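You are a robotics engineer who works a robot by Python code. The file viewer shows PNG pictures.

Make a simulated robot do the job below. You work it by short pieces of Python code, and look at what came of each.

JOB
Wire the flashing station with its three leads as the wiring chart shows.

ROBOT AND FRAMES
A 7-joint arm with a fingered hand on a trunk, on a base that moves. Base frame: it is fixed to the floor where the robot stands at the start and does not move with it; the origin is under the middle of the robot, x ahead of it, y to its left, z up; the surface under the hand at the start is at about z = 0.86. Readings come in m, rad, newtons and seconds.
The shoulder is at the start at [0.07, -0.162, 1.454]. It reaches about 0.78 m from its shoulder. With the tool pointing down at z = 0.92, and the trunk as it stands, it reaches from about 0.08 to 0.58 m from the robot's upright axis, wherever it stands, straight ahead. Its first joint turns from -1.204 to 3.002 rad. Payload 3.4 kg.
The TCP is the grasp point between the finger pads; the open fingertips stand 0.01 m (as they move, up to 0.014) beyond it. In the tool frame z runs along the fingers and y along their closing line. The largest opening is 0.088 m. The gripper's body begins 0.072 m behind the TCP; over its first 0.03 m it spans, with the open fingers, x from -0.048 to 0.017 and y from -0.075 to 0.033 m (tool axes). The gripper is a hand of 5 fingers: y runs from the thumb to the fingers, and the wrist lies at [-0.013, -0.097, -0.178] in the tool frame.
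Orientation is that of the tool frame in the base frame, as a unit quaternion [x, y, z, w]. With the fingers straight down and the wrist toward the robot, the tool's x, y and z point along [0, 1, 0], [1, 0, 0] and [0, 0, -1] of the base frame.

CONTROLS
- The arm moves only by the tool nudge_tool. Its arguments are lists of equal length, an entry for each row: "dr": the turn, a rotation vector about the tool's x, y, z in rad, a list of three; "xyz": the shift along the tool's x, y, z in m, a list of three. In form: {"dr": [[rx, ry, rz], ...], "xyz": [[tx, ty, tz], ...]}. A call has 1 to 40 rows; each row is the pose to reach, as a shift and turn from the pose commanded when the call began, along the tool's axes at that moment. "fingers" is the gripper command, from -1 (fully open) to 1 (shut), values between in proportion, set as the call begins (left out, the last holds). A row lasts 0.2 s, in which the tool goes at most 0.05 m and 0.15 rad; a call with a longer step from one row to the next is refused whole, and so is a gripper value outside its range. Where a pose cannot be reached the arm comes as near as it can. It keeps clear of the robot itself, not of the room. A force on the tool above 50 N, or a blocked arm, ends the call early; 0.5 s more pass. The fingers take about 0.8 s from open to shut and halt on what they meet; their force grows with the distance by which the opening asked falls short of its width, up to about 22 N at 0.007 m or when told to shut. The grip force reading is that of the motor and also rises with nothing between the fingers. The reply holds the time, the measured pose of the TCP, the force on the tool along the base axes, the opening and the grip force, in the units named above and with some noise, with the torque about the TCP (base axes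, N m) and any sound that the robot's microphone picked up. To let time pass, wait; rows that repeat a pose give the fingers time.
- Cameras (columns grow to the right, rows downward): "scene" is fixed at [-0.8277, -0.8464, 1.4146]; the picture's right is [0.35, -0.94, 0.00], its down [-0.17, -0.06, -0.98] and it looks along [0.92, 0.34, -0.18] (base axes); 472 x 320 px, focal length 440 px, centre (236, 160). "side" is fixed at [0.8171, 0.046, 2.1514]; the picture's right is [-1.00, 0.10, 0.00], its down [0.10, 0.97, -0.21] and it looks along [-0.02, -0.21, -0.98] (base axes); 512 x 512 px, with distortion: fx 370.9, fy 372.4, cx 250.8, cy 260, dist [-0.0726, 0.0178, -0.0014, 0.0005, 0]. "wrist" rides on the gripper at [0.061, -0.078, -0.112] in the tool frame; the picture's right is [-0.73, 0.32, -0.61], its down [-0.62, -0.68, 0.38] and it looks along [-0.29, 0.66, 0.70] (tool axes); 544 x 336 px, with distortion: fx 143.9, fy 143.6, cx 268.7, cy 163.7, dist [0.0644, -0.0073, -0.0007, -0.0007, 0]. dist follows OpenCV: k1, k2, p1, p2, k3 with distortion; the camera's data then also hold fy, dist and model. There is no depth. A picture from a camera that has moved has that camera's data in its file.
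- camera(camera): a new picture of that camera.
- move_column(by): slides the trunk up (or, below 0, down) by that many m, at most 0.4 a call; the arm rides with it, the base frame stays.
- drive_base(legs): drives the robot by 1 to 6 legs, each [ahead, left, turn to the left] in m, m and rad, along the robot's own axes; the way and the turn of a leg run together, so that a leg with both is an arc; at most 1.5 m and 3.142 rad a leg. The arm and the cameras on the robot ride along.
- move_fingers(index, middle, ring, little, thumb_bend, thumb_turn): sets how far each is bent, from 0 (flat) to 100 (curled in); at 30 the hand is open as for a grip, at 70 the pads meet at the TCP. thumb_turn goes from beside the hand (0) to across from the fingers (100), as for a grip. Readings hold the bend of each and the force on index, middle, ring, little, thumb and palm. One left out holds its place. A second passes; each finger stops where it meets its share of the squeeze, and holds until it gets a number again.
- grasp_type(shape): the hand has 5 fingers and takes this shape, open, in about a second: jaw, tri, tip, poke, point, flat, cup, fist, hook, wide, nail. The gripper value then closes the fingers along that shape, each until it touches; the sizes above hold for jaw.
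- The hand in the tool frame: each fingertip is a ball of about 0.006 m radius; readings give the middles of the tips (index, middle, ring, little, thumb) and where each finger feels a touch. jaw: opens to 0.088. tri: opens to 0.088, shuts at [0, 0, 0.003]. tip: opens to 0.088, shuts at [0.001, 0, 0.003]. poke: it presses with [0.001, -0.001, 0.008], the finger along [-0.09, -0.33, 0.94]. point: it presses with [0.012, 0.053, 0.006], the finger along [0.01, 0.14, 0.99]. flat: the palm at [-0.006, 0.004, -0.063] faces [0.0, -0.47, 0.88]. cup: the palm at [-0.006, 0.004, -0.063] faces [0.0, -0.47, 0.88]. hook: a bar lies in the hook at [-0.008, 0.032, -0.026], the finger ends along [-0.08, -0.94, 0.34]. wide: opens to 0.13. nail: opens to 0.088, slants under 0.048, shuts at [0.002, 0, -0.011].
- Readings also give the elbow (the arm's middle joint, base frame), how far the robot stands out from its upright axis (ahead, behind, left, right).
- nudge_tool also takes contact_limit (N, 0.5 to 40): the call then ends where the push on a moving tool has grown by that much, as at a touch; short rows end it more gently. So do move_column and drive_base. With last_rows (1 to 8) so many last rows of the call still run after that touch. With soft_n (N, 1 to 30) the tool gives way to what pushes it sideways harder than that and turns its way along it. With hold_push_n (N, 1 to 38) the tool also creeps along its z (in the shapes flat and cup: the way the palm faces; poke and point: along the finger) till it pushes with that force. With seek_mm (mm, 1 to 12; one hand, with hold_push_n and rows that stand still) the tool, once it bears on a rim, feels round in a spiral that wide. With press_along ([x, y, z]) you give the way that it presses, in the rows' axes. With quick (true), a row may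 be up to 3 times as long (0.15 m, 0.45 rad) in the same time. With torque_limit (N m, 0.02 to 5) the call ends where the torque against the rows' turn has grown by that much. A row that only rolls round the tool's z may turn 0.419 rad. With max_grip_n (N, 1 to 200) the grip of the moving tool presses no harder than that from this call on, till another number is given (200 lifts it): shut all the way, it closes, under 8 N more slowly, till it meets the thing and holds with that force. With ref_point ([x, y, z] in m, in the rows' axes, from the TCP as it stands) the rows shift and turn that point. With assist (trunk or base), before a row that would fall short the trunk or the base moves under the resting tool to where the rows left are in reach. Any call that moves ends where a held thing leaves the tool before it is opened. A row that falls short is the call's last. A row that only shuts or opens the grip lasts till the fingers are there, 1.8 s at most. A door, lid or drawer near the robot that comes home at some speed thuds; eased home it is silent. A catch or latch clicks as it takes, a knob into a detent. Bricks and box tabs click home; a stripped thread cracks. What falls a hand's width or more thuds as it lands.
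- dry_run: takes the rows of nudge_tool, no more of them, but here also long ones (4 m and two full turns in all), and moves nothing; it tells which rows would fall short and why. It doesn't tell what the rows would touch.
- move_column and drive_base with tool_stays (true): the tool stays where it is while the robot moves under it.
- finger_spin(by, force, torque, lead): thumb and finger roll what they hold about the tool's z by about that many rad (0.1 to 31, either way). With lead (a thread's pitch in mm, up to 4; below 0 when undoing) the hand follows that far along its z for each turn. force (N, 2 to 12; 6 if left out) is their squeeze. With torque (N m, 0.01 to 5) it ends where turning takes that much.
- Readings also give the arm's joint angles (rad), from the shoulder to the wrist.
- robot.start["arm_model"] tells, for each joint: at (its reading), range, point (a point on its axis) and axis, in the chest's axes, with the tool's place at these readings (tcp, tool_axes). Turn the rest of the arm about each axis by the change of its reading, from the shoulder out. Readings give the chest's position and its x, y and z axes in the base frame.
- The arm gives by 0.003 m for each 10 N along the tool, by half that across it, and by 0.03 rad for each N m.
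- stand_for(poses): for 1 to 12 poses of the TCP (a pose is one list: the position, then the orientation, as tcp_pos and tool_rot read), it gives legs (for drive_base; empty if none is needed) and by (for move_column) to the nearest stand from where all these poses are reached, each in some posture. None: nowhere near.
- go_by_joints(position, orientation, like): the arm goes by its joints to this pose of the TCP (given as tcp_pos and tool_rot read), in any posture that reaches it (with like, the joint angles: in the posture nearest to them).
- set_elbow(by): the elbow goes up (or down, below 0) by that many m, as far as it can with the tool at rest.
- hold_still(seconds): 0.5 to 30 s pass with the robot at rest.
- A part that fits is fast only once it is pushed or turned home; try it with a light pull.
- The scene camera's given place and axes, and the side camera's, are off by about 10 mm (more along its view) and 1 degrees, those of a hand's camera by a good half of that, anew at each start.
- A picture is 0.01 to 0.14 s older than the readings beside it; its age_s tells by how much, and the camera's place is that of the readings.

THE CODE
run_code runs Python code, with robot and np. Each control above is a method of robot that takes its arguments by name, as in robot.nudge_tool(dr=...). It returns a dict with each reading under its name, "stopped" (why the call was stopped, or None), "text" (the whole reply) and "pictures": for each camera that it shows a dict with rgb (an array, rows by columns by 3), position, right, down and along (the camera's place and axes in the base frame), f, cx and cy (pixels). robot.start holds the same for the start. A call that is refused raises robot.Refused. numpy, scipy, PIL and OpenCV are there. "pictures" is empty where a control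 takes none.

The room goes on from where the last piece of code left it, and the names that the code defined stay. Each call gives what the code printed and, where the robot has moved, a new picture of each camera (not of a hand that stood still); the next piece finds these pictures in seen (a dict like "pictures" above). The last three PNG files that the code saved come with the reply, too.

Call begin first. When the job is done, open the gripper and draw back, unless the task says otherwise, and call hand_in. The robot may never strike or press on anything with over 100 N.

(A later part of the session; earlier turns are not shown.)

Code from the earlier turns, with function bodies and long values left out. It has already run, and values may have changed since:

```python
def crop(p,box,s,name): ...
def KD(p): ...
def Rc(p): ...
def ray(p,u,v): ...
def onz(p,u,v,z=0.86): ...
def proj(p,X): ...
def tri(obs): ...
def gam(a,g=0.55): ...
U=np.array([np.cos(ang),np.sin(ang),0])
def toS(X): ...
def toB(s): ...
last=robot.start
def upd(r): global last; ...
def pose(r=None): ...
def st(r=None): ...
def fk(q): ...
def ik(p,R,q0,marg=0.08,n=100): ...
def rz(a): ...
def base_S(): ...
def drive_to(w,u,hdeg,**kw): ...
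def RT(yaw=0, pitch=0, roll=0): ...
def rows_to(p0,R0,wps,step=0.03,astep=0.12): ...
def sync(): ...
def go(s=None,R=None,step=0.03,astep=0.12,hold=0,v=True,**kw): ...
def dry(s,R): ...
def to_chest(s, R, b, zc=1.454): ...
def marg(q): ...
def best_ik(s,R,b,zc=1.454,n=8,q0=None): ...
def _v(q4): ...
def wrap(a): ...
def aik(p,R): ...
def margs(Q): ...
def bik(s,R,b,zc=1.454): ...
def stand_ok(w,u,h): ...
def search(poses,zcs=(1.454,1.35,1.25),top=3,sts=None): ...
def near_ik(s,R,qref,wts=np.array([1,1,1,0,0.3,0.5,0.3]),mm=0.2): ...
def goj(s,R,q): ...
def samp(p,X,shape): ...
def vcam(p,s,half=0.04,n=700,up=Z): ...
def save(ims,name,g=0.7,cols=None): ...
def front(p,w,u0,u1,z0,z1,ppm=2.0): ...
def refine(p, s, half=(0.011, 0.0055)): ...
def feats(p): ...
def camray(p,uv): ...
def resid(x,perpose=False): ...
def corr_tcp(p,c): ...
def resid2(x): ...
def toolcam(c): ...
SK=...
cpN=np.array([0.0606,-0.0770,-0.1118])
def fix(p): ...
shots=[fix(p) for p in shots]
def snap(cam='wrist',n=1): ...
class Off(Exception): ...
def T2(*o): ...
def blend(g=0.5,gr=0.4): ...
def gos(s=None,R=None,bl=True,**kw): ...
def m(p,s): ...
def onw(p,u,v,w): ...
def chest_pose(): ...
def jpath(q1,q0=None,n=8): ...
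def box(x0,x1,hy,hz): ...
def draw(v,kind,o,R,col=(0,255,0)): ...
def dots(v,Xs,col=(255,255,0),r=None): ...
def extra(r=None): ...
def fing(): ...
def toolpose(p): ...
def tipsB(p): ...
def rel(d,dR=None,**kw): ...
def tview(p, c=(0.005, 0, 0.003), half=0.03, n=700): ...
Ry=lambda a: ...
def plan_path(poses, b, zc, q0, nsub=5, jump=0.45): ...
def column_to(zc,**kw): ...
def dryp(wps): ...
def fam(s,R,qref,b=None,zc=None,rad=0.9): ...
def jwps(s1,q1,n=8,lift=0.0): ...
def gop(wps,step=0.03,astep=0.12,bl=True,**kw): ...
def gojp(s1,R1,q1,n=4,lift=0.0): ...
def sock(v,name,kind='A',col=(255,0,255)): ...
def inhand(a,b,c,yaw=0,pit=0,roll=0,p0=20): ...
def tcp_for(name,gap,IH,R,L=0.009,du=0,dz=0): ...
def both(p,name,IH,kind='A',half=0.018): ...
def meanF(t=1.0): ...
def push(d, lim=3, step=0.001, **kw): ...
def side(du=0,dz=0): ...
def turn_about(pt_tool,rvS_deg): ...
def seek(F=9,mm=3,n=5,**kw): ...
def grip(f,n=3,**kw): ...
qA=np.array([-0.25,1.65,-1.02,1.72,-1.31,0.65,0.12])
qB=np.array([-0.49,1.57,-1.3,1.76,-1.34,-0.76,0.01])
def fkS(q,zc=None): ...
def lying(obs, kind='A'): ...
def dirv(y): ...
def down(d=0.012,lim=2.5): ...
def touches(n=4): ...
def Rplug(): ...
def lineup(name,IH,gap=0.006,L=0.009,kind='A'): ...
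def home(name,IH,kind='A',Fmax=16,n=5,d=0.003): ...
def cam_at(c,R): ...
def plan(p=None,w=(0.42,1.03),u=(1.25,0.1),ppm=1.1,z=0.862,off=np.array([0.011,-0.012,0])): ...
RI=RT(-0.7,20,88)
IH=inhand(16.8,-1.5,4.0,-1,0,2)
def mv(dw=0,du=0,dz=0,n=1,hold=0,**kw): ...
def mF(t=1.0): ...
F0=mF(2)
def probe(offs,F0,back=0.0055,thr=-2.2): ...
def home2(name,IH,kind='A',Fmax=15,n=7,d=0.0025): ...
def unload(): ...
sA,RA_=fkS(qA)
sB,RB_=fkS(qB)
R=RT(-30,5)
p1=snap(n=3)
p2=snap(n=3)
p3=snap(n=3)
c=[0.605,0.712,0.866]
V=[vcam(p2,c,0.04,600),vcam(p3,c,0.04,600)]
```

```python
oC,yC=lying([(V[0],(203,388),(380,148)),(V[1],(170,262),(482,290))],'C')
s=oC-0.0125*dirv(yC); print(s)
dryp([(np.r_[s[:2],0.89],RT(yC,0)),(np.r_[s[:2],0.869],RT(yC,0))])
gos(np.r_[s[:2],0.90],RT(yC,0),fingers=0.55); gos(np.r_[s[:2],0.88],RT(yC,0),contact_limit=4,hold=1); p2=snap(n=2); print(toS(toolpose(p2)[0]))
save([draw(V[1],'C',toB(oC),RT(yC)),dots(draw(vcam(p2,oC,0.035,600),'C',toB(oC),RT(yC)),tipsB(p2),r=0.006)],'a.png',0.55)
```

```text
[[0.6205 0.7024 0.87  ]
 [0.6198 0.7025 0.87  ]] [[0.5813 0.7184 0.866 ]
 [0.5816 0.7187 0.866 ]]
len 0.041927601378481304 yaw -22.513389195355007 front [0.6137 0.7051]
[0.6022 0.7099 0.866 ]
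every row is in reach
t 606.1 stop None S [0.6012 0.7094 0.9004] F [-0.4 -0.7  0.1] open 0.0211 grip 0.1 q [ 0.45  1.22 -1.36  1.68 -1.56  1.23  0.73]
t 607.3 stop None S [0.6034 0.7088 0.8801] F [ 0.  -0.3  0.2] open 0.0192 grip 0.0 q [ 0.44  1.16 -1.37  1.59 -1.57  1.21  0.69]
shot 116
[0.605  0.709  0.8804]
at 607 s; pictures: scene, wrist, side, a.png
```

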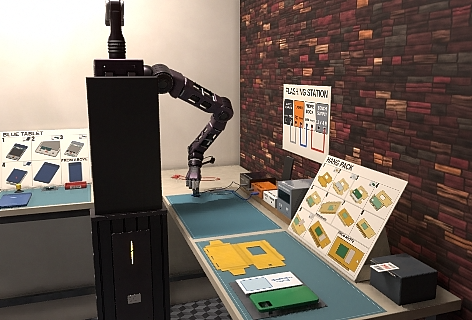

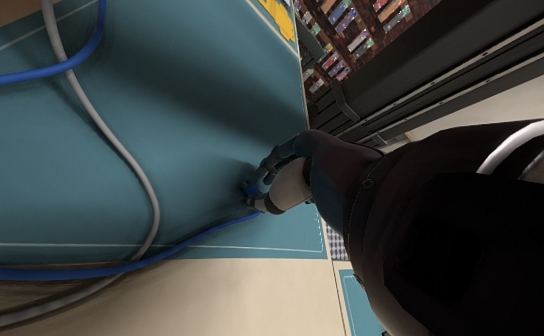

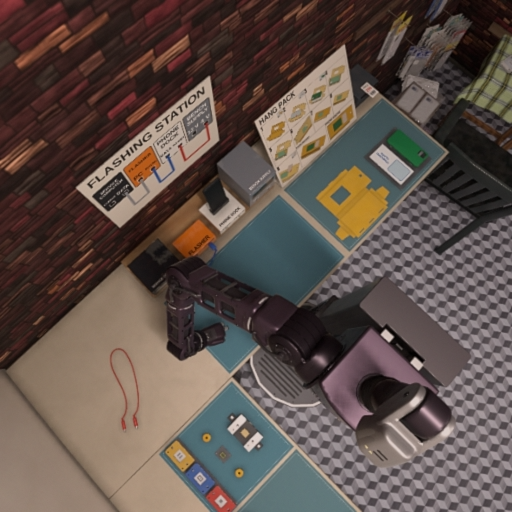

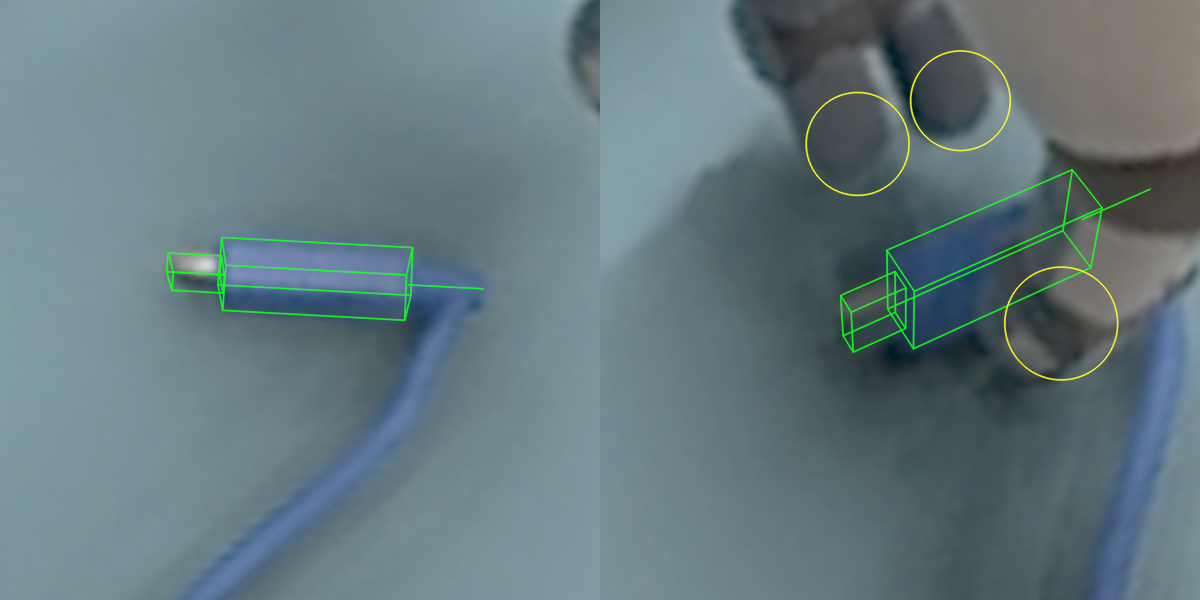

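```python
rel(-0.0015*dirv(yC)); down(0.014); rel([0,0,0.0005]); grip(1,max_grip_n=7); rel([0,0,0.02],step=0.008); fing()
gos([0.62,0.62,0.895],RT(-50,0),step=0.02); gos([0.66,0.50,0.892],RT(-55,0),step=0.02); gos([0.66,0.50,0.879],RT(-55,0))
down(0.012,2); fing(); rel([0,0,0.0005]); grip(0.8); grip(0.5)
rel([0,0,0.035],step=0.01); gos([0.64,0.535,0.925],RT(-55,15),hold=1); p1=snap(n=3)
gos([0.63,0.50,0.93],RT(-55,0),hold=1); p2=snap(n=3)
c=[0.66,0.50,0.866]; V=[vcam(p1,c,0.04,600),vcam(p2,c,0.04,600)]; save(V,'a.png',0.55); save([plan()],'b.png',1)
```

```text
t 607.8 stop None S [0.6038 0.7098 0.8808] F [-1.1 -0.   0.4] open 0.0192 grip 0.0 q [ 0.44  1.16 -1.37  1.6  -1.57  1.21  0.69]
t 610.2 stop stopped in row 9: the force on the tool changed by as much as was asked; the commanded pose now lies on the row's line, as far along as the tool got S [0.6024 0.7089 0.8703] F [-0.3 -0.3  1.3] open 0.0192 grip 0.1 q [ 0.43  1.14 -1.37  1.55 -1.57  1.2   0.67]
t 610.8 stop None S [0.6022 0.7106 0.8705] F [-0.2  0.4  0.1] open 0.0208 grip 0.0 q [ 0.43  1.14 -1.37  1.56 -1.57  1.2   0.67]
t 612.4 stop None S [0.6022 0.7106 0.8704] F [0.1 0.2 0.2] open 0.0022 grip 7.2 q [ 0.43  1.14 -1.37  1.55 -1.57  1.2   0.67]
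tips [[0.0062, 0.0075, 0.0028], [-0.0069, 0.0076, 0.0038], [0.001, -0.0077, 0.0023]] ff [3.1, 4.3, 0.0, 0.0, 7.4, 0.0] bend [67.0, 68.0, 98.0, 99.0, 69.0, 100.0] {'touch': [[0.0078, 0.0038, 0.0029], [-0.0066, 0.0034, 0.004], None, None, [0.0001, -0.0042, 0.0028]]} []
t 613.4 stop None S [0.6021 0.711  0.8911] F [-0.5  0.4 -0.7] open 0.0023 grip 6.9 q [ 0.45  1.19 -1.36  1.64 -1.57  1.22  0.71]
tips [[0.0062, 0.0075, 0.0028], [-0.0069, 0.0076, 0.0038], [0.001, -0.0077, 0.0023]] ff [3.5, 4.1, 0.1, 0.1, 7.6, 0.0] bend [68.0, 68.0, 100.0, 100.0, 69.0, 100.0] {'touch': [[0.0069, 0.0033, 0.0026], [-0.0068, 0.0027, 0.0045], None, None, [0.0003, -0.0039, 0.0028]]} []
t 614.8 stop None S [0.6207 0.6223 0.8951] F [-0.9 -0.7 -0.5] open 0.0023 grip 7.0 q [ 0.16  1.41 -1.37  1.72 -1.23  0.77  0.71]
t 617.0 stop None S [0.6607 0.4998 0.8904] F [ 0.5 -0.2 -0.6] open 0.0023 grip 7.3 q [-0.16  1.48 -1.46  1.62 -0.71  0.5   0.1 ]
t 618.3 stop None S [0.6613 0.5002 0.8808] F [-0.5  1.  -1.3] open 0.0023 grip 7.4 q [-0.16  1.44 -1.45  1.56 -0.7   0.53  0.08]
t 620.4 stop stopped in row 8: the force on the tool changed by as much as was asked; the commanded pose now lies on the row's line, as far along as the tool got S [0.6602 0.5    0.8705] F [-0.4  0.1  0.9] open 0.0022 grip 7.0 q [-0.16  1.41 -1.44  1.52 -0.7   0.54  0.08]
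tips [[0.0062, 0.0075, 0.0028], [-0.0069, 0.0076, 0.0038], [0.0, -0.0089, 0.0023]] ff [3.7, 4.2, 0.0, 0.0, 7.8, 0.0] bend [68.0, 68.0, 100.0, 100.0, 69.0, 100.0] {'touch': [[0.0074, 0.0043, 0.0025], [-0.0076, 0.0025, 0.0042], None, None, [0.0, -0.0038, 0.0035]]} []
t 620.7 stop None S [0.6603 0.4999 0.8706] F [-0.6 -0.4 -0.6] open 0.0022 grip 6.6 q [-0.16  1.41 -1.44  1.52 -0.7   0.54  0.08]
t 622.5 stop None S [0.6601 0.4999 0.8705] F [ 0.  -0.1 -0.4] open 0.0098 grip 0.1 q [-0.16  1.41 -1.44  1.52 -0.7   0.54  0.08]
tips [[0.0066, 0.0094, 0.0025], [-0.0065, 0.011, 0.0027], [0.0006, -0.0104, 0.002]] ff [0.1, 0.0, 0.0, 0.0, 0.0, 0.1] bend [66.0, 66.0, 96.0, 98.0, 65.0, 100.0] {} []
t 623.4 stop None S [0.6602 0.4998 0.8705] F [-0.1 -0.4  0.2] open 0.0217 grip 0.0 q [-0.16  1.41 -1.44  1.52 -0.7   0.54  0.08]
tips [[0.0066, 0.0171, 0.0027], [-0.0074, 0.0177, 0.0026], [0.0, -0.017, 0.0015]] ff [0.0, 0.0, 0.0, 0.1, 0.0, 0.1] bend [60.0, 60.0, 95.0, 96.0, 60.0, 100.0] {} []
t 624.6 stop None S [0.6608 0.4979 0.9069] F [-0.2  0.6  0.3] open 0.0217 grip 0.1 q [-0.18  1.53 -1.45  1.67 -0.7   0.5   0.08]
t 625.6 stop None S [0.6415 0.5351 0.925 ] F [-0.4  0.5 -0.8] open 0.0217 grip 0.0 q [-0.01  1.52 -1.37  1.84 -1.36  0.73  1.  ]
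shot 117
t 627.3 stop None S [0.6295 0.4998 0.9306] F [ 0.5 -1.   0.2] open 0.0217 grip 0.1 q [-0.14  1.59 -1.5   1.87 -0.85  0.4   0.27]
shot 118
at 627 s; pictures: scene, wrist, side, a.png, b.png
```

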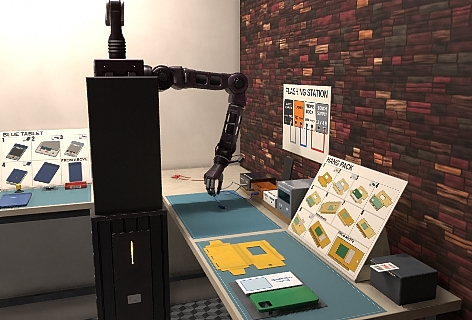

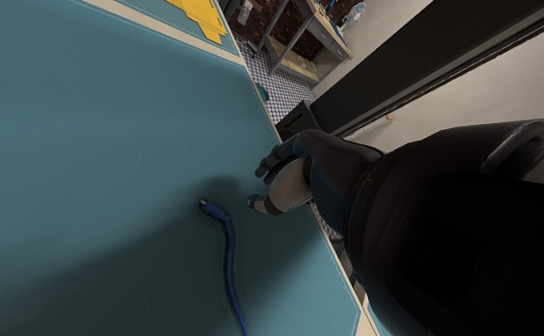

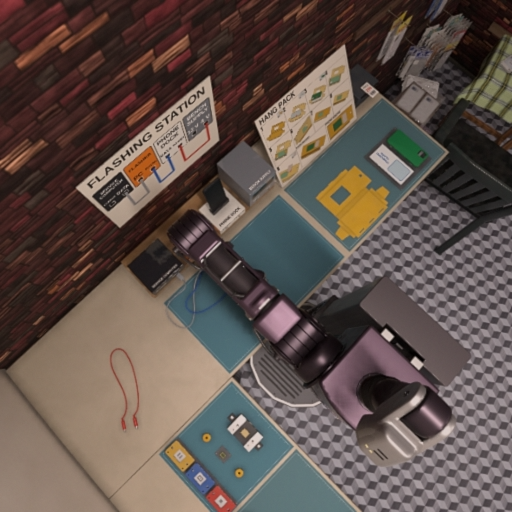

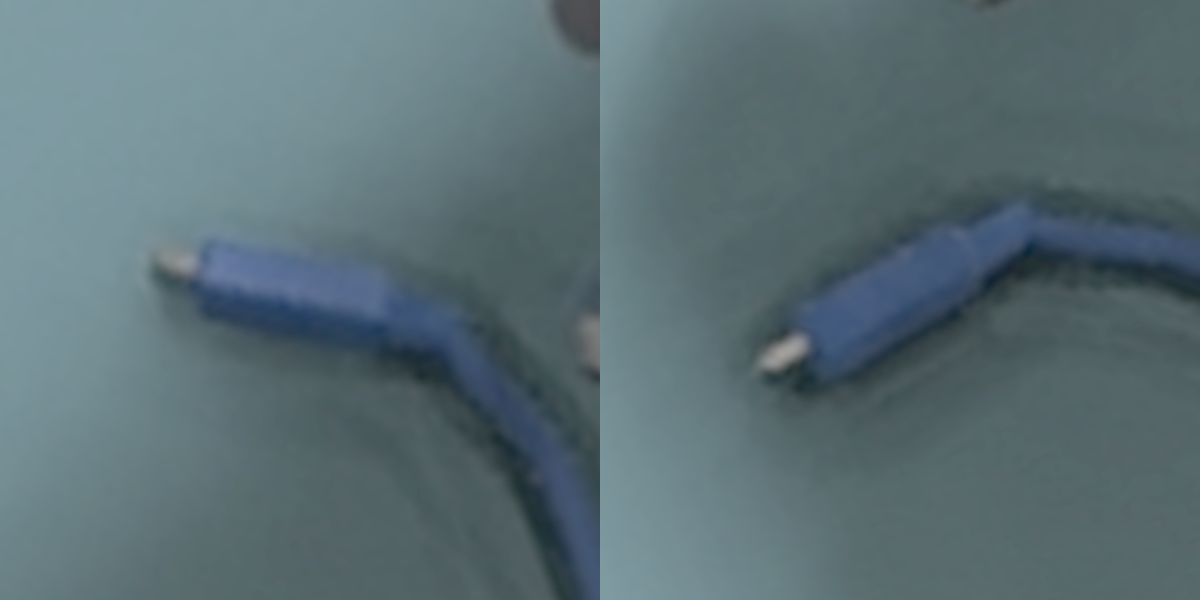

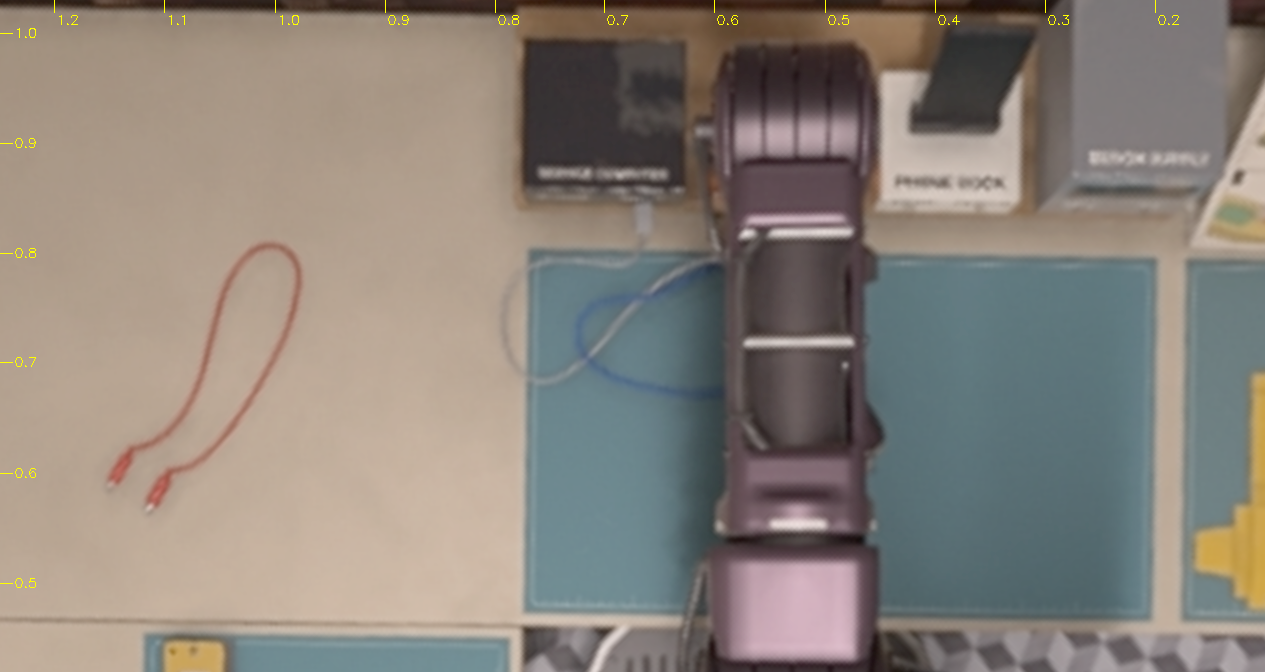

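```python
oC,yC=lying([(V[0],(152,260),(455,330)),(V[1],(160,366),(430,222))],'C')
upd(robot.grasp_type(shape='tip')); 
s=oC-0.017*dirv(yC); PC_=33
gos(np.r_[s[:2],0.91],RT(yC,PC_),fingers=0.5); gos(np.r_[s[:2],0.88],RT(yC,PC_),contact_limit=4,hold=1); p2=snap(n=2); print(toS(toolpose(p2)[0]),s); fing()
save([draw(V[0],'C',toB(oC),RT(yC)),dots(draw(vcam(p2,oC,0.035,600),'C',toB(oC),RT(yC)),tipsB(p2),r=0.006)],'a.png',0.55)
sc=snap('scene'); crop(gam(sc['rgb']),(180,150,260,220),12,'b.png')
```

```text
[[0.6712 0.4835 0.87  ]
 [0.6709 0.4822 0.87  ]] [[0.6484 0.5174 0.866 ]
 [0.6483 0.5175 0.866 ]]
len 0.04136556524423629 yaw -56.71679017978297 front [0.6674 0.4885]
t 631.0 stop None S [0.6572 0.5018 0.9099] F [ 0.2 -0.6  0. ] open 0.0227 grip 0.0 q [ 0.02  1.38 -1.38  1.7  -1.51  0.97  1.29]
t 632.6 stop None S [0.6584 0.5015 0.8804] F [-0.4 -0.5  0.3] open 0.0227 grip 0.0 q [ 0.02  1.29 -1.38  1.58 -1.5   0.98  1.24]
shot 119
[0.6591 0.5016 0.8802] [0.6581 0.5027 0.866 ]
tips [[0.0, 0.0174, 0.0031], [-0.0071, -0.0029, -0.04], [0.0005, -0.0161, 0.0018]] ff [0.0, 0.1, 0.0, 0.0, 0.0, 0.0] bend [59.0, 93.0, 95.0, 96.0, 59.0, 100.0] {} []
at 633 s; pictures: scene, wrist, side, a.png, b.png
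```

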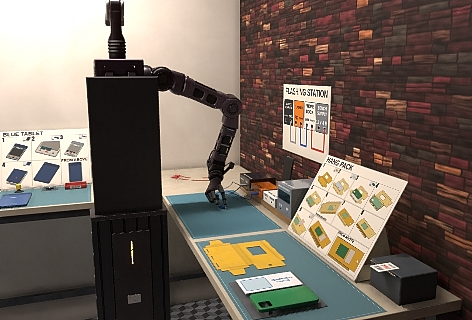

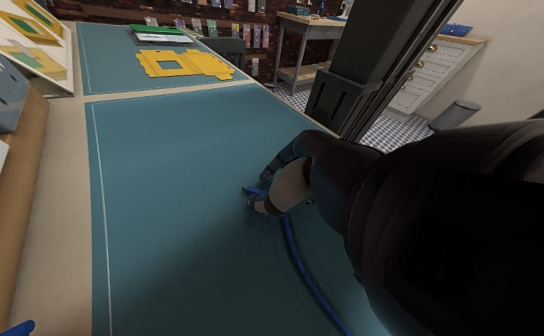

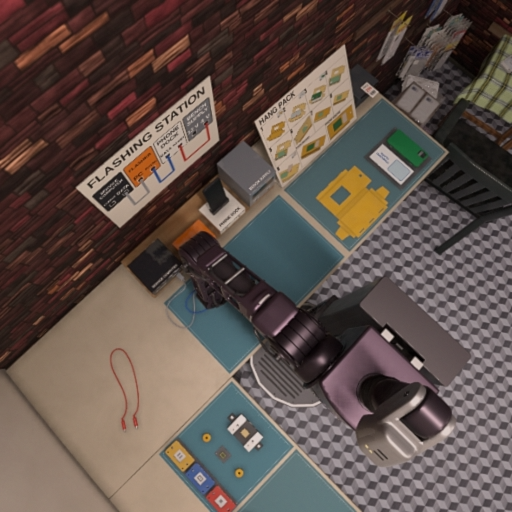

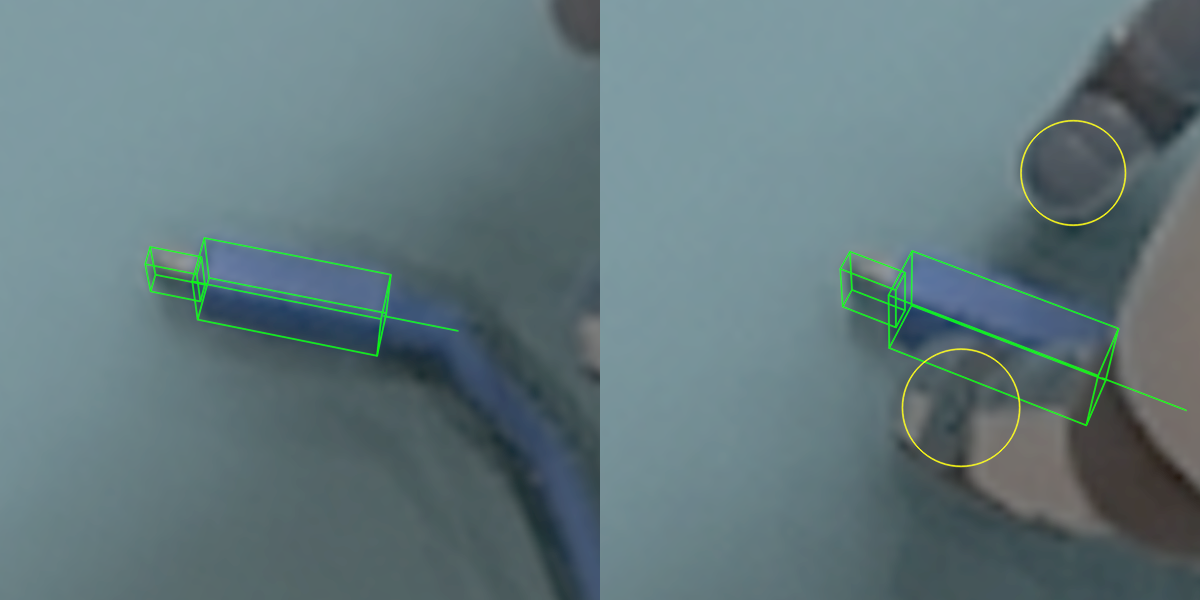

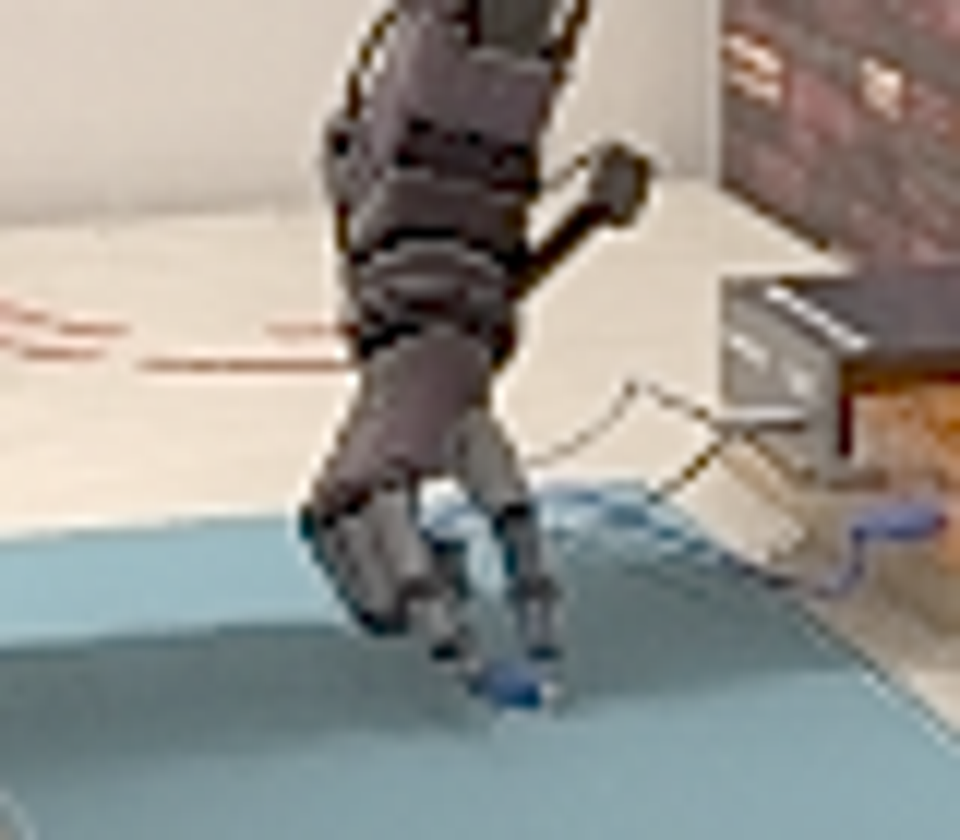

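```python
rel(-0.001*dirv(yC)); down(0.015,2); p0=snap(n=2); fing()
grip(1,max_grip_n=8); rel([0,0,0.025],step=0.008); fing(); p1=snap(n=3)
IH=inhand(17,0,3.0,0,0,0,p0=33)
save([draw(tview(p,(0.008,0,0.008),0.022,600),'C',*IH) for p in (p0,p1)],'a.png',0.5)
```

```text
t 633.3 stop None S [0.6581 0.5023 0.8795] F [-0.2  0.8 -0.7] open 0.0227 grip 0.1 q [ 0.02  1.29 -1.38  1.58 -1.5   0.98  1.25]
t 635.6 stop stopped in row 9: the force on the tool changed by as much as was asked; the commanded pose now lies on the row's line, as far along as the tool got S [0.657  0.5033 0.8709] F [ 0.6 -0.4  0.7] open 0.0227 grip 0.0 q [ 0.02  1.26 -1.38  1.53 -1.5   0.98  1.23]
shot 120
tips [[0.0, 0.0174, 0.0031], [-0.0071, -0.0029, -0.04], [-0.0001, -0.018, 0.0021]] ff [0.4, 0.1, 0.0, 0.0, 0.0, 0.0] bend [60.0, 93.0, 95.0, 96.0, 59.0, 100.0] {'touch': [[-0.0046, 0.0175, 0.0088], None, None, None, None]} []
t 637.1 stop None S [0.6569 0.5034 0.8706] F [ 0.2 -0.1 -0.2] open 0.0073 grip 3.7 q [ 0.02  1.26 -1.38  1.53 -1.5   0.98  1.23]
tips [[0.0014, 0.0056, 0.0033], [-0.007, -0.0028, -0.0428], [0.0007, -0.0107, 0.002]] ff [3.0, 0.1, 0.0, 0.0, 3.0, 0.0] bend [70.0, 96.0, 98.0, 98.0, 64.0, 100.0] {'touch': [[0.0006, 0.002, 0.0029], None, None, None, [0.0002, -0.006, 0.002]]} []
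t 638.4 stop None S [0.656  0.5032 0.8941] F [ 0.6  0.4 -0.1] open 0.0079 grip 3.6 q [ 0.02  1.34 -1.38  1.65 -1.51  0.98  1.28]
tips [[0.0014, 0.0056, 0.0033], [-0.0069, -0.0026, -0.0444], [0.0007, -0.0107, 0.002]] ff [3.0, 0.0, 0.1, 0.0, 2.9, 0.0] bend [70.0, 97.0, 99.0, 100.0, 64.0, 100.0] {'touch': [[0.0016, 0.0018, 0.0033], None, None, None, [-0.0002, -0.0058, 0.002]]} []
shot 121
at 638 s; pictures: scene, wrist, side, a.png
```

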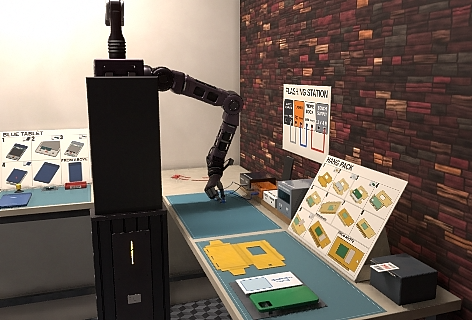

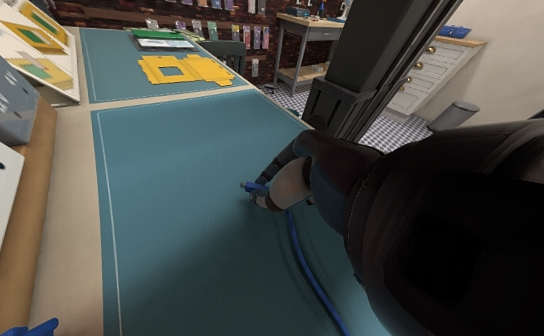

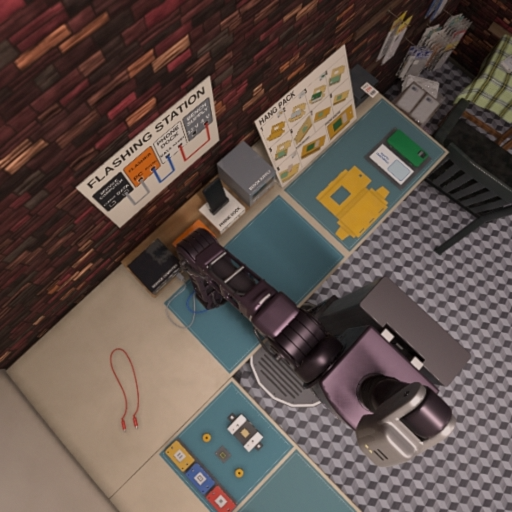

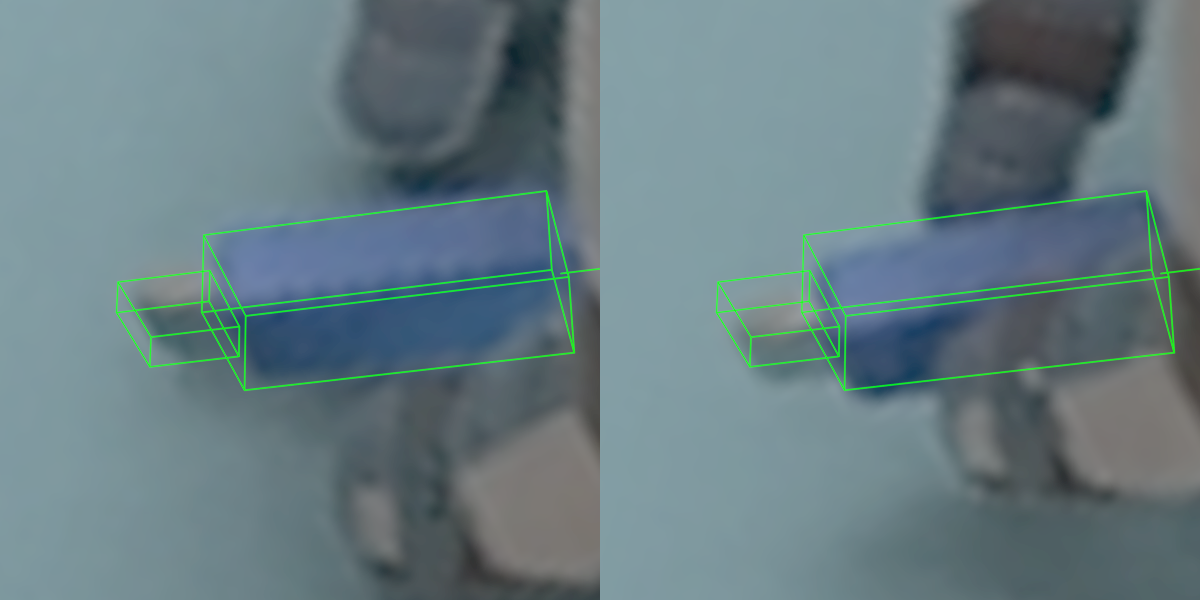

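```python
grip(1,max_grip_n=14); ims=[]
for k in range(4):
    upd(robot.hold_still(seconds=1.5)); fing(); ims.append(draw(tview(snap(n=2),(0.008,0,0.008),0.022,500),'C',*IH))
save(ims,'a.png',0.5,cols=2)
```

```text
t 639.2 stop None S [0.6563 0.5032 0.894 ] F [-0.3 -0.9 -0.1] open 0.0067 grip 5.7 q [ 0.02  1.33 -1.38  1.65 -1.51  0.98  1.28]
tips [[0.0014, 0.0056, 0.0033], [-0.007, -0.0024, -0.0482], [0.0007, -0.0107, 0.002]] ff [4.9, 0.0, 0.0, 0.1, 4.9, 0.0] bend [70.0, 100.0, 100.0, 100.0, 65.0, 100.0] {'touch': [[0.0008, 0.0025, 0.0029], None, None, None, [0.0012, -0.006, 0.0025]]} []
tips [[0.0014, 0.0056, 0.0033], [-0.0071, -0.0014, -0.0492], [0.0007, -0.0107, 0.002]] ff [4.9, 0.0, 0.1, 0.0, 5.1, 0.1] bend [70.0, 100.0, 100.0, 100.0, 65.0, 100.0] {'touch': [[0.0014, 0.002, 0.0031], None, None, None, [0.0009, -0.0062, 0.0023]]} []
shot 122
tips [[0.0014, 0.0056, 0.0033], [-0.0071, -0.0014, -0.0492], [0.0007, -0.0107, 0.002]] ff [4.9, 0.1, 0.0, 0.0, 5.1, 0.0] bend [70.0, 100.0, 100.0, 100.0, 65.0, 100.0] {'touch': [[0.0007, 0.0018, 0.0026], None, None, None, [0.0009, -0.0055, 0.0018]]} []
shot 123
tips [[0.0014, 0.0056, 0.0033], [-0.0071, -0.0014, -0.0492], [0.0004, -0.0096, 0.0018]] ff [5.1, 0.0, 0.1, 0.0, 5.0, 0.0] bend [70.0, 100.0, 100.0, 100.0, 65.0, 100.0] {'touch': [[0.0009, 0.0016, 0.0029], None, None, None, [-0.0004, -0.0063, 0.0019]]} []
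shot 124
tips [[0.0014, 0.0056, 0.0033], [-0.0071, -0.0014, -0.0492], [0.0004, -0.0096, 0.0018]] ff [5.0, 0.0, 0.0, 0.1, 5.1, 0.0] bend [70.0, 100.0, 100.0, 100.0, 65.0, 100.0] {'touch': [[0.0009, 0.002, 0.0035], None, None, None, [0.0018, -0.0058, 0.0021]]} []
shot 125
at 645 s; pictures: scene, wrist, side, a.png
```

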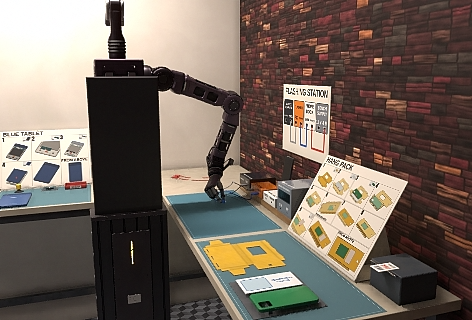

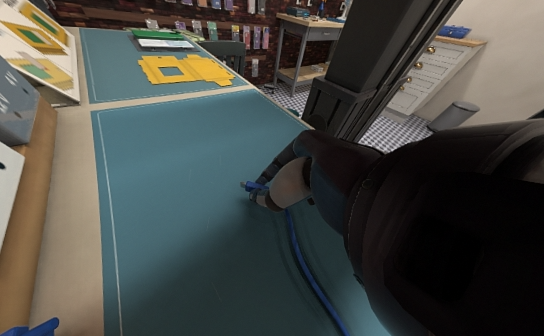

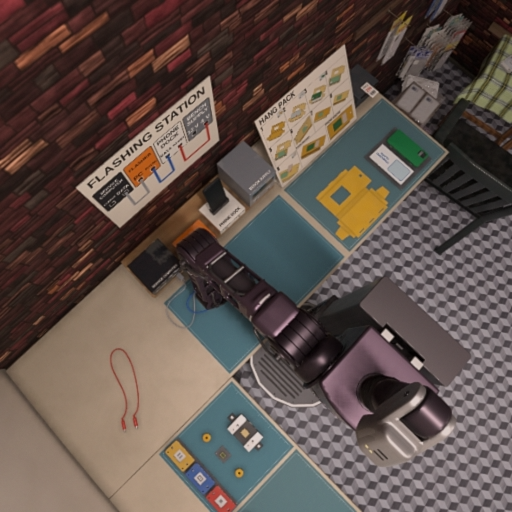

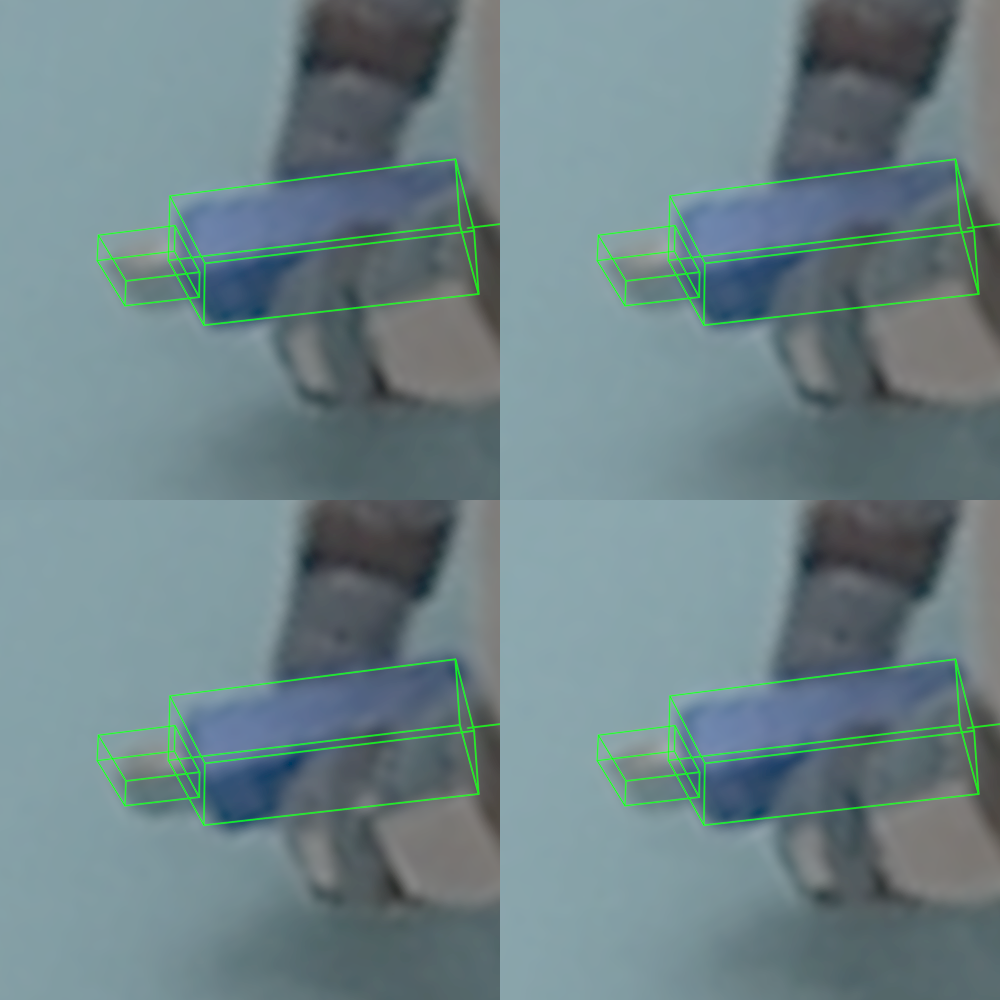

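```python
gos([0.68,0.56,0.95],RT(-45,15),astep=0.08,fingers=1,max_grip_n=20); gos([0.715,0.62,0.95],RT(-20,0),astep=0.08); fing()
goj(sA+[0,0,0.005],RA_,qA); goj(sB+[0,0,0.005],RB_,qB); fing()
gos([0.74,0.62,0.95],RT(-0.7,20,88))
drive_to(0.30,0.42,60,tool_stays=True); sync(); st(); fing()
RI=RT(-0.7,33,88)
new=[]
for s in ([0.75,0.52,0.945],[0.76,0.48,0.935],[0.77,0.45,0.93],[0.75,0.44,0.93]):
    gos(s,RI,hold=1); snap(n=2); new.append(len(shots)-1)
save([front(shots[i],0.8255,0.48,0.32,0.885,0.93,6) for i in new],'b.png',0.55,cols=1); fing()
p1=snap(n=4); IH=inhand(15.8,-2.3,3.0,-3,0,2,p0=33)
save([tview(p1,(0.012,0,0.01),0.016,600),draw(tview(p1,(0.012,0,0.01),0.016,600),'C',*IH)],'a.png',0.55)
```

```text
t 646.7 stop None S [0.6774 0.5582 0.9495] F [ 0.1 -0.8  0.9] open 0.0046 grip 9.5 q [ 0.04  1.59 -1.31  1.84 -1.4   0.91  0.88]
t 648.7 stop None S [0.7159 0.622  0.9498] F [-0.4  0.2 -0.7] open 0.0041 grip 9.4 q [ 0.12  1.57 -1.22  1.7  -1.41  1.07  0.33]
tips [[0.0031, 0.0062, 0.0043], [-0.0071, -0.0014, -0.0492], [0.0009, -0.0104, 0.0021]] ff [7.3, 0.1, 0.0, 0.0, 7.3, 0.1] bend [69.0, 100.0, 100.0, 100.0, 66.0, 100.0] {'touch': [[0.0021, 0.0018, 0.003], None, None, None, [0.0024, -0.0058, 0.0021]]} []
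t 650.1 stop None S [0.7286 0.6319 0.9418] F [-0.3 -0.2 -0.1] open 0.004 grip 8.7 q [-0.56  1.6  -0.7   1.69 -1.36  0.65  0.15]
t 652.6 stop None S [0.7443 0.6399 0.9475] F [-0.2  0.3  0.9] open 0.0049 grip 8.9 q [-0.79  1.52 -0.97  1.73 -1.35 -0.72 -0.01]
tips [[0.0009, 0.006, 0.0028], [-0.0071, -0.0014, -0.0492], [0.001, -0.0109, 0.002]] ff [7.3, 0.0, 0.0, 0.0, 7.2, 0.0] bend [69.0, 100.0, 100.0, 100.0, 65.0, 100.0] {'touch': [[0.001, 0.0013, 0.0033], None, None, None, [0.0011, -0.0056, 0.0023]]} []
t 654.9 stop None S [0.7414 0.6216 0.9492] F [-0.9  0.3  0.1] open 0.0055 grip 9.0 q [-0.8   1.23 -0.95  1.6  -1.29 -1.15 -0.27]
base [ 0.3    0.421 60.155] None
t 661.7 stop None S [0.7406 0.6243 0.9491] F [-0.8  0.6 -0.5] open 0.0052 grip 9.2 q [-0.04  1.06 -0.97  1.77 -0.72 -0.52 -1.37]
tips [[0.0009, 0.006, 0.0028], [-0.0071, -0.0014, -0.0492], [-0.0003, -0.0101, 0.0021]] ff [7.6, 0.1, 0.1, 0.0, 7.5, 0.1] bend [69.0, 100.0, 100.0, 100.0, 66.0, 100.0] {'touch': [[0.0013, 0.0017, 0.0033], None, None, None, [0.0011, -0.0063, 0.002]]} []
t 663.3 stop None S [0.7509 0.5178 0.9457] F [0.3 0.2 0.5] open 0.0052 grip 9.3 q [-0.36  1.14 -0.86  1.84 -0.94 -0.75 -1.04]
shot 126
t 664.2 stop None S [0.7602 0.4779 0.9352] F [ 0.3 -0.8  0. ] open 0.0052 grip 9.1 q [-0.44  1.16 -0.85  1.75 -1.13 -0.74 -0.83]
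shot 127
t 665.0 stop None S [0.771  0.4489 0.9297] F [-0.3  0.4 -1.1] open 0.0052 grip 8.9 q [-0.5   1.18 -0.85  1.68 -1.26 -0.74 -0.66]
shot 128
t 665.7 stop None S [0.7506 0.4376 0.9304] F [-0.5 -0.4 -1. ] open 0.0052 grip 9.3 q [-0.54  1.17 -0.86  1.71 -1.27 -0.8  -0.68]
shot 129
tips [[0.0009, 0.006, 0.0028], [-0.0071, -0.0014, -0.0492], [-0.0003, -0.0101, 0.0021]] ff [7.7, 0.0, 0.0, 0.1, 7.3, 0.0] bend [69.0, 100.0, 100.0, 100.0, 66.0, 100.0] {'touch': [[0.0023, 0.0022, 0.0033], None, None, None, [0.0009, -0.0053, 0.0023]]} []
shot 130
at 666 s; pictures: scene, wrist, side, b.png, a.png
```

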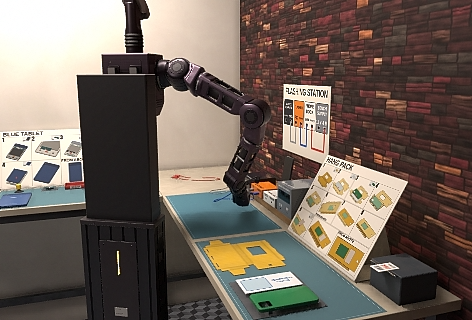

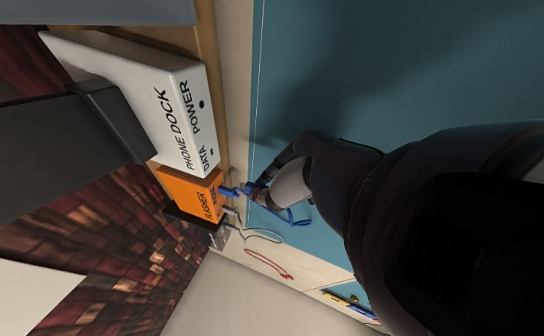

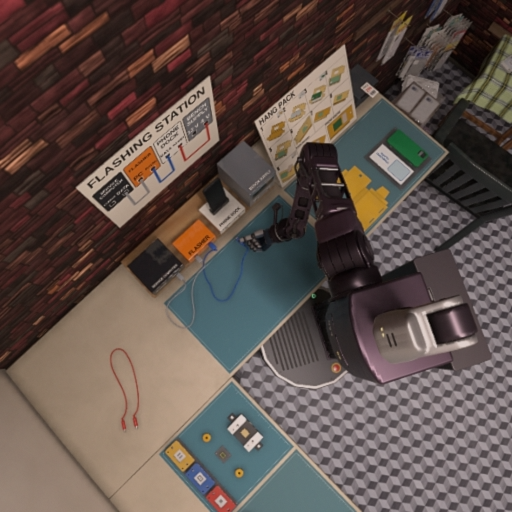

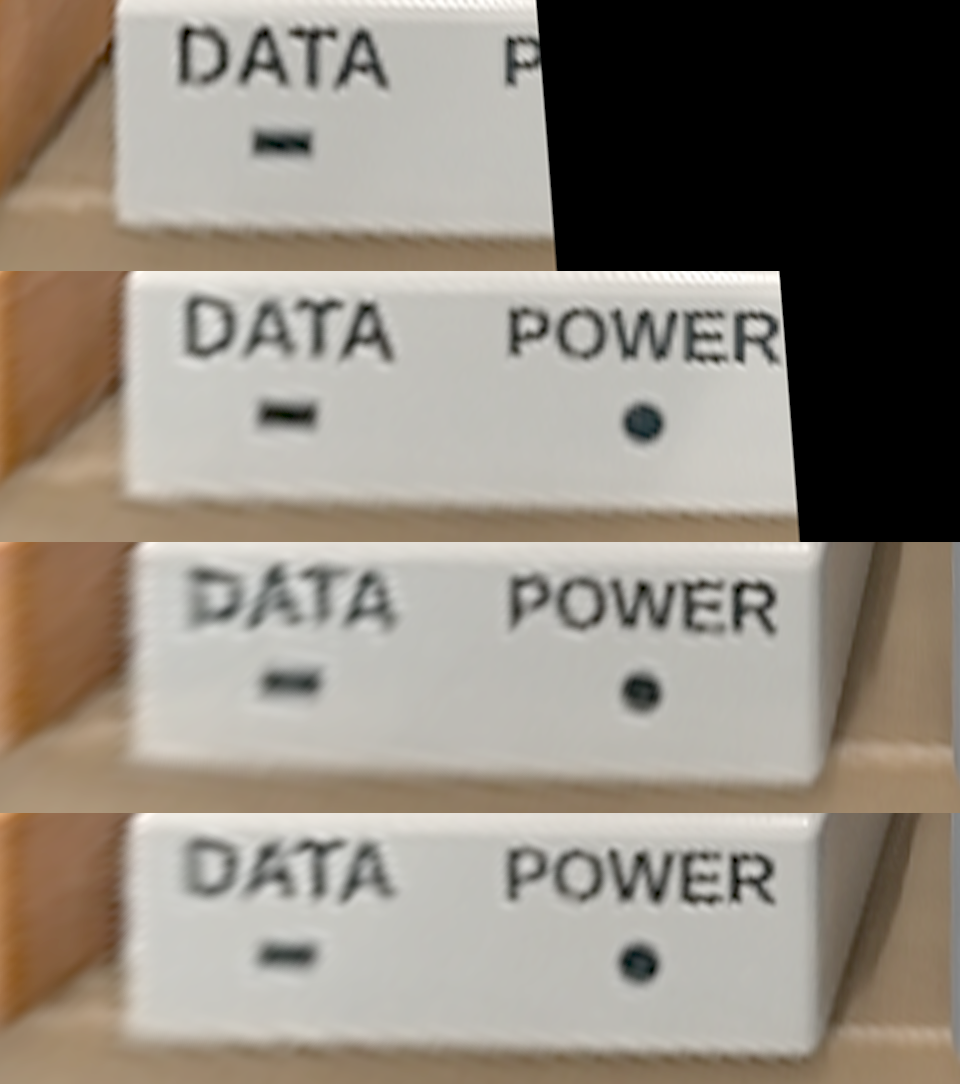

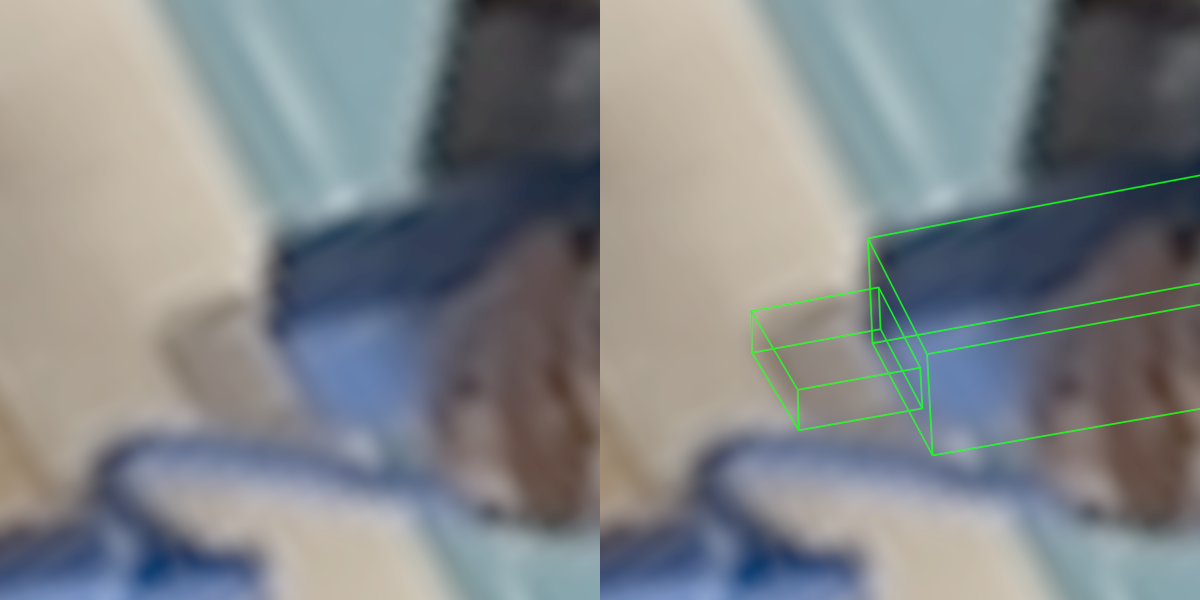

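```python
SK['DD']=[0.8255,0.432,0.906]; SK['DP']=[0.8247,0.373,0.9058]
IH=inhand(15.8,-3.6,3.5,-6,0,2,p0=33)
R=Rplug()@IH[1].T; s=tcp_for('DD',-0.007,IH,R,0.007); print('home TCP',s,'cam nominal',s+toS(R@cpN))
p1=lineup('DD',IH,gap=0.005,L=0.007); fing()
p1=snap(n=5); save(both(p1,'DD',IH,'C',half=0.016),'a.png',0.7)
sc=snap('scene'); crop(gam(sc['rgb']),(220,150,300,220),12,'b.png')
```

```text
home TCP [0.8094 0.4286 0.9042] cam nominal [0.8059 0.3047 0.9862]
[0.7974 0.4288 0.9042]
t 667.0 stop None S [0.7937 0.4309 0.9193] F [-0.1 -0.4  0.2] open 0.0052 grip 9.5 q [-0.49  1.22 -0.86  1.57 -1.41 -0.64 -0.37]
t 668.0 stop None S [0.7964 0.432  0.9054] F [-0.2  0.4 -0.6] open 0.0053 grip 9.1 q [-0.45  1.17 -0.87  1.49 -1.49 -0.61 -0.31]
shot 131
tip by camera [0.8211 0.4332 0.9079] [0.8255, 0.432, 0.906]
tips [[0.0009, 0.006, 0.0028], [-0.0071, -0.0014, -0.0492], [-0.0003, -0.0099, 0.0021]] ff [7.7, 0.0, 0.1, 0.0, 7.7, 0.0] bend [69.0, 100.0, 100.0, 100.0, 65.0, 100.0] {'touch': [[0.0012, 0.0033, 0.0038], None, None, None, [0.0013, -0.0049, 0.0022]]} []
shot 132
at 668 s; pictures: scene, wrist, side, a.png, b.png
```

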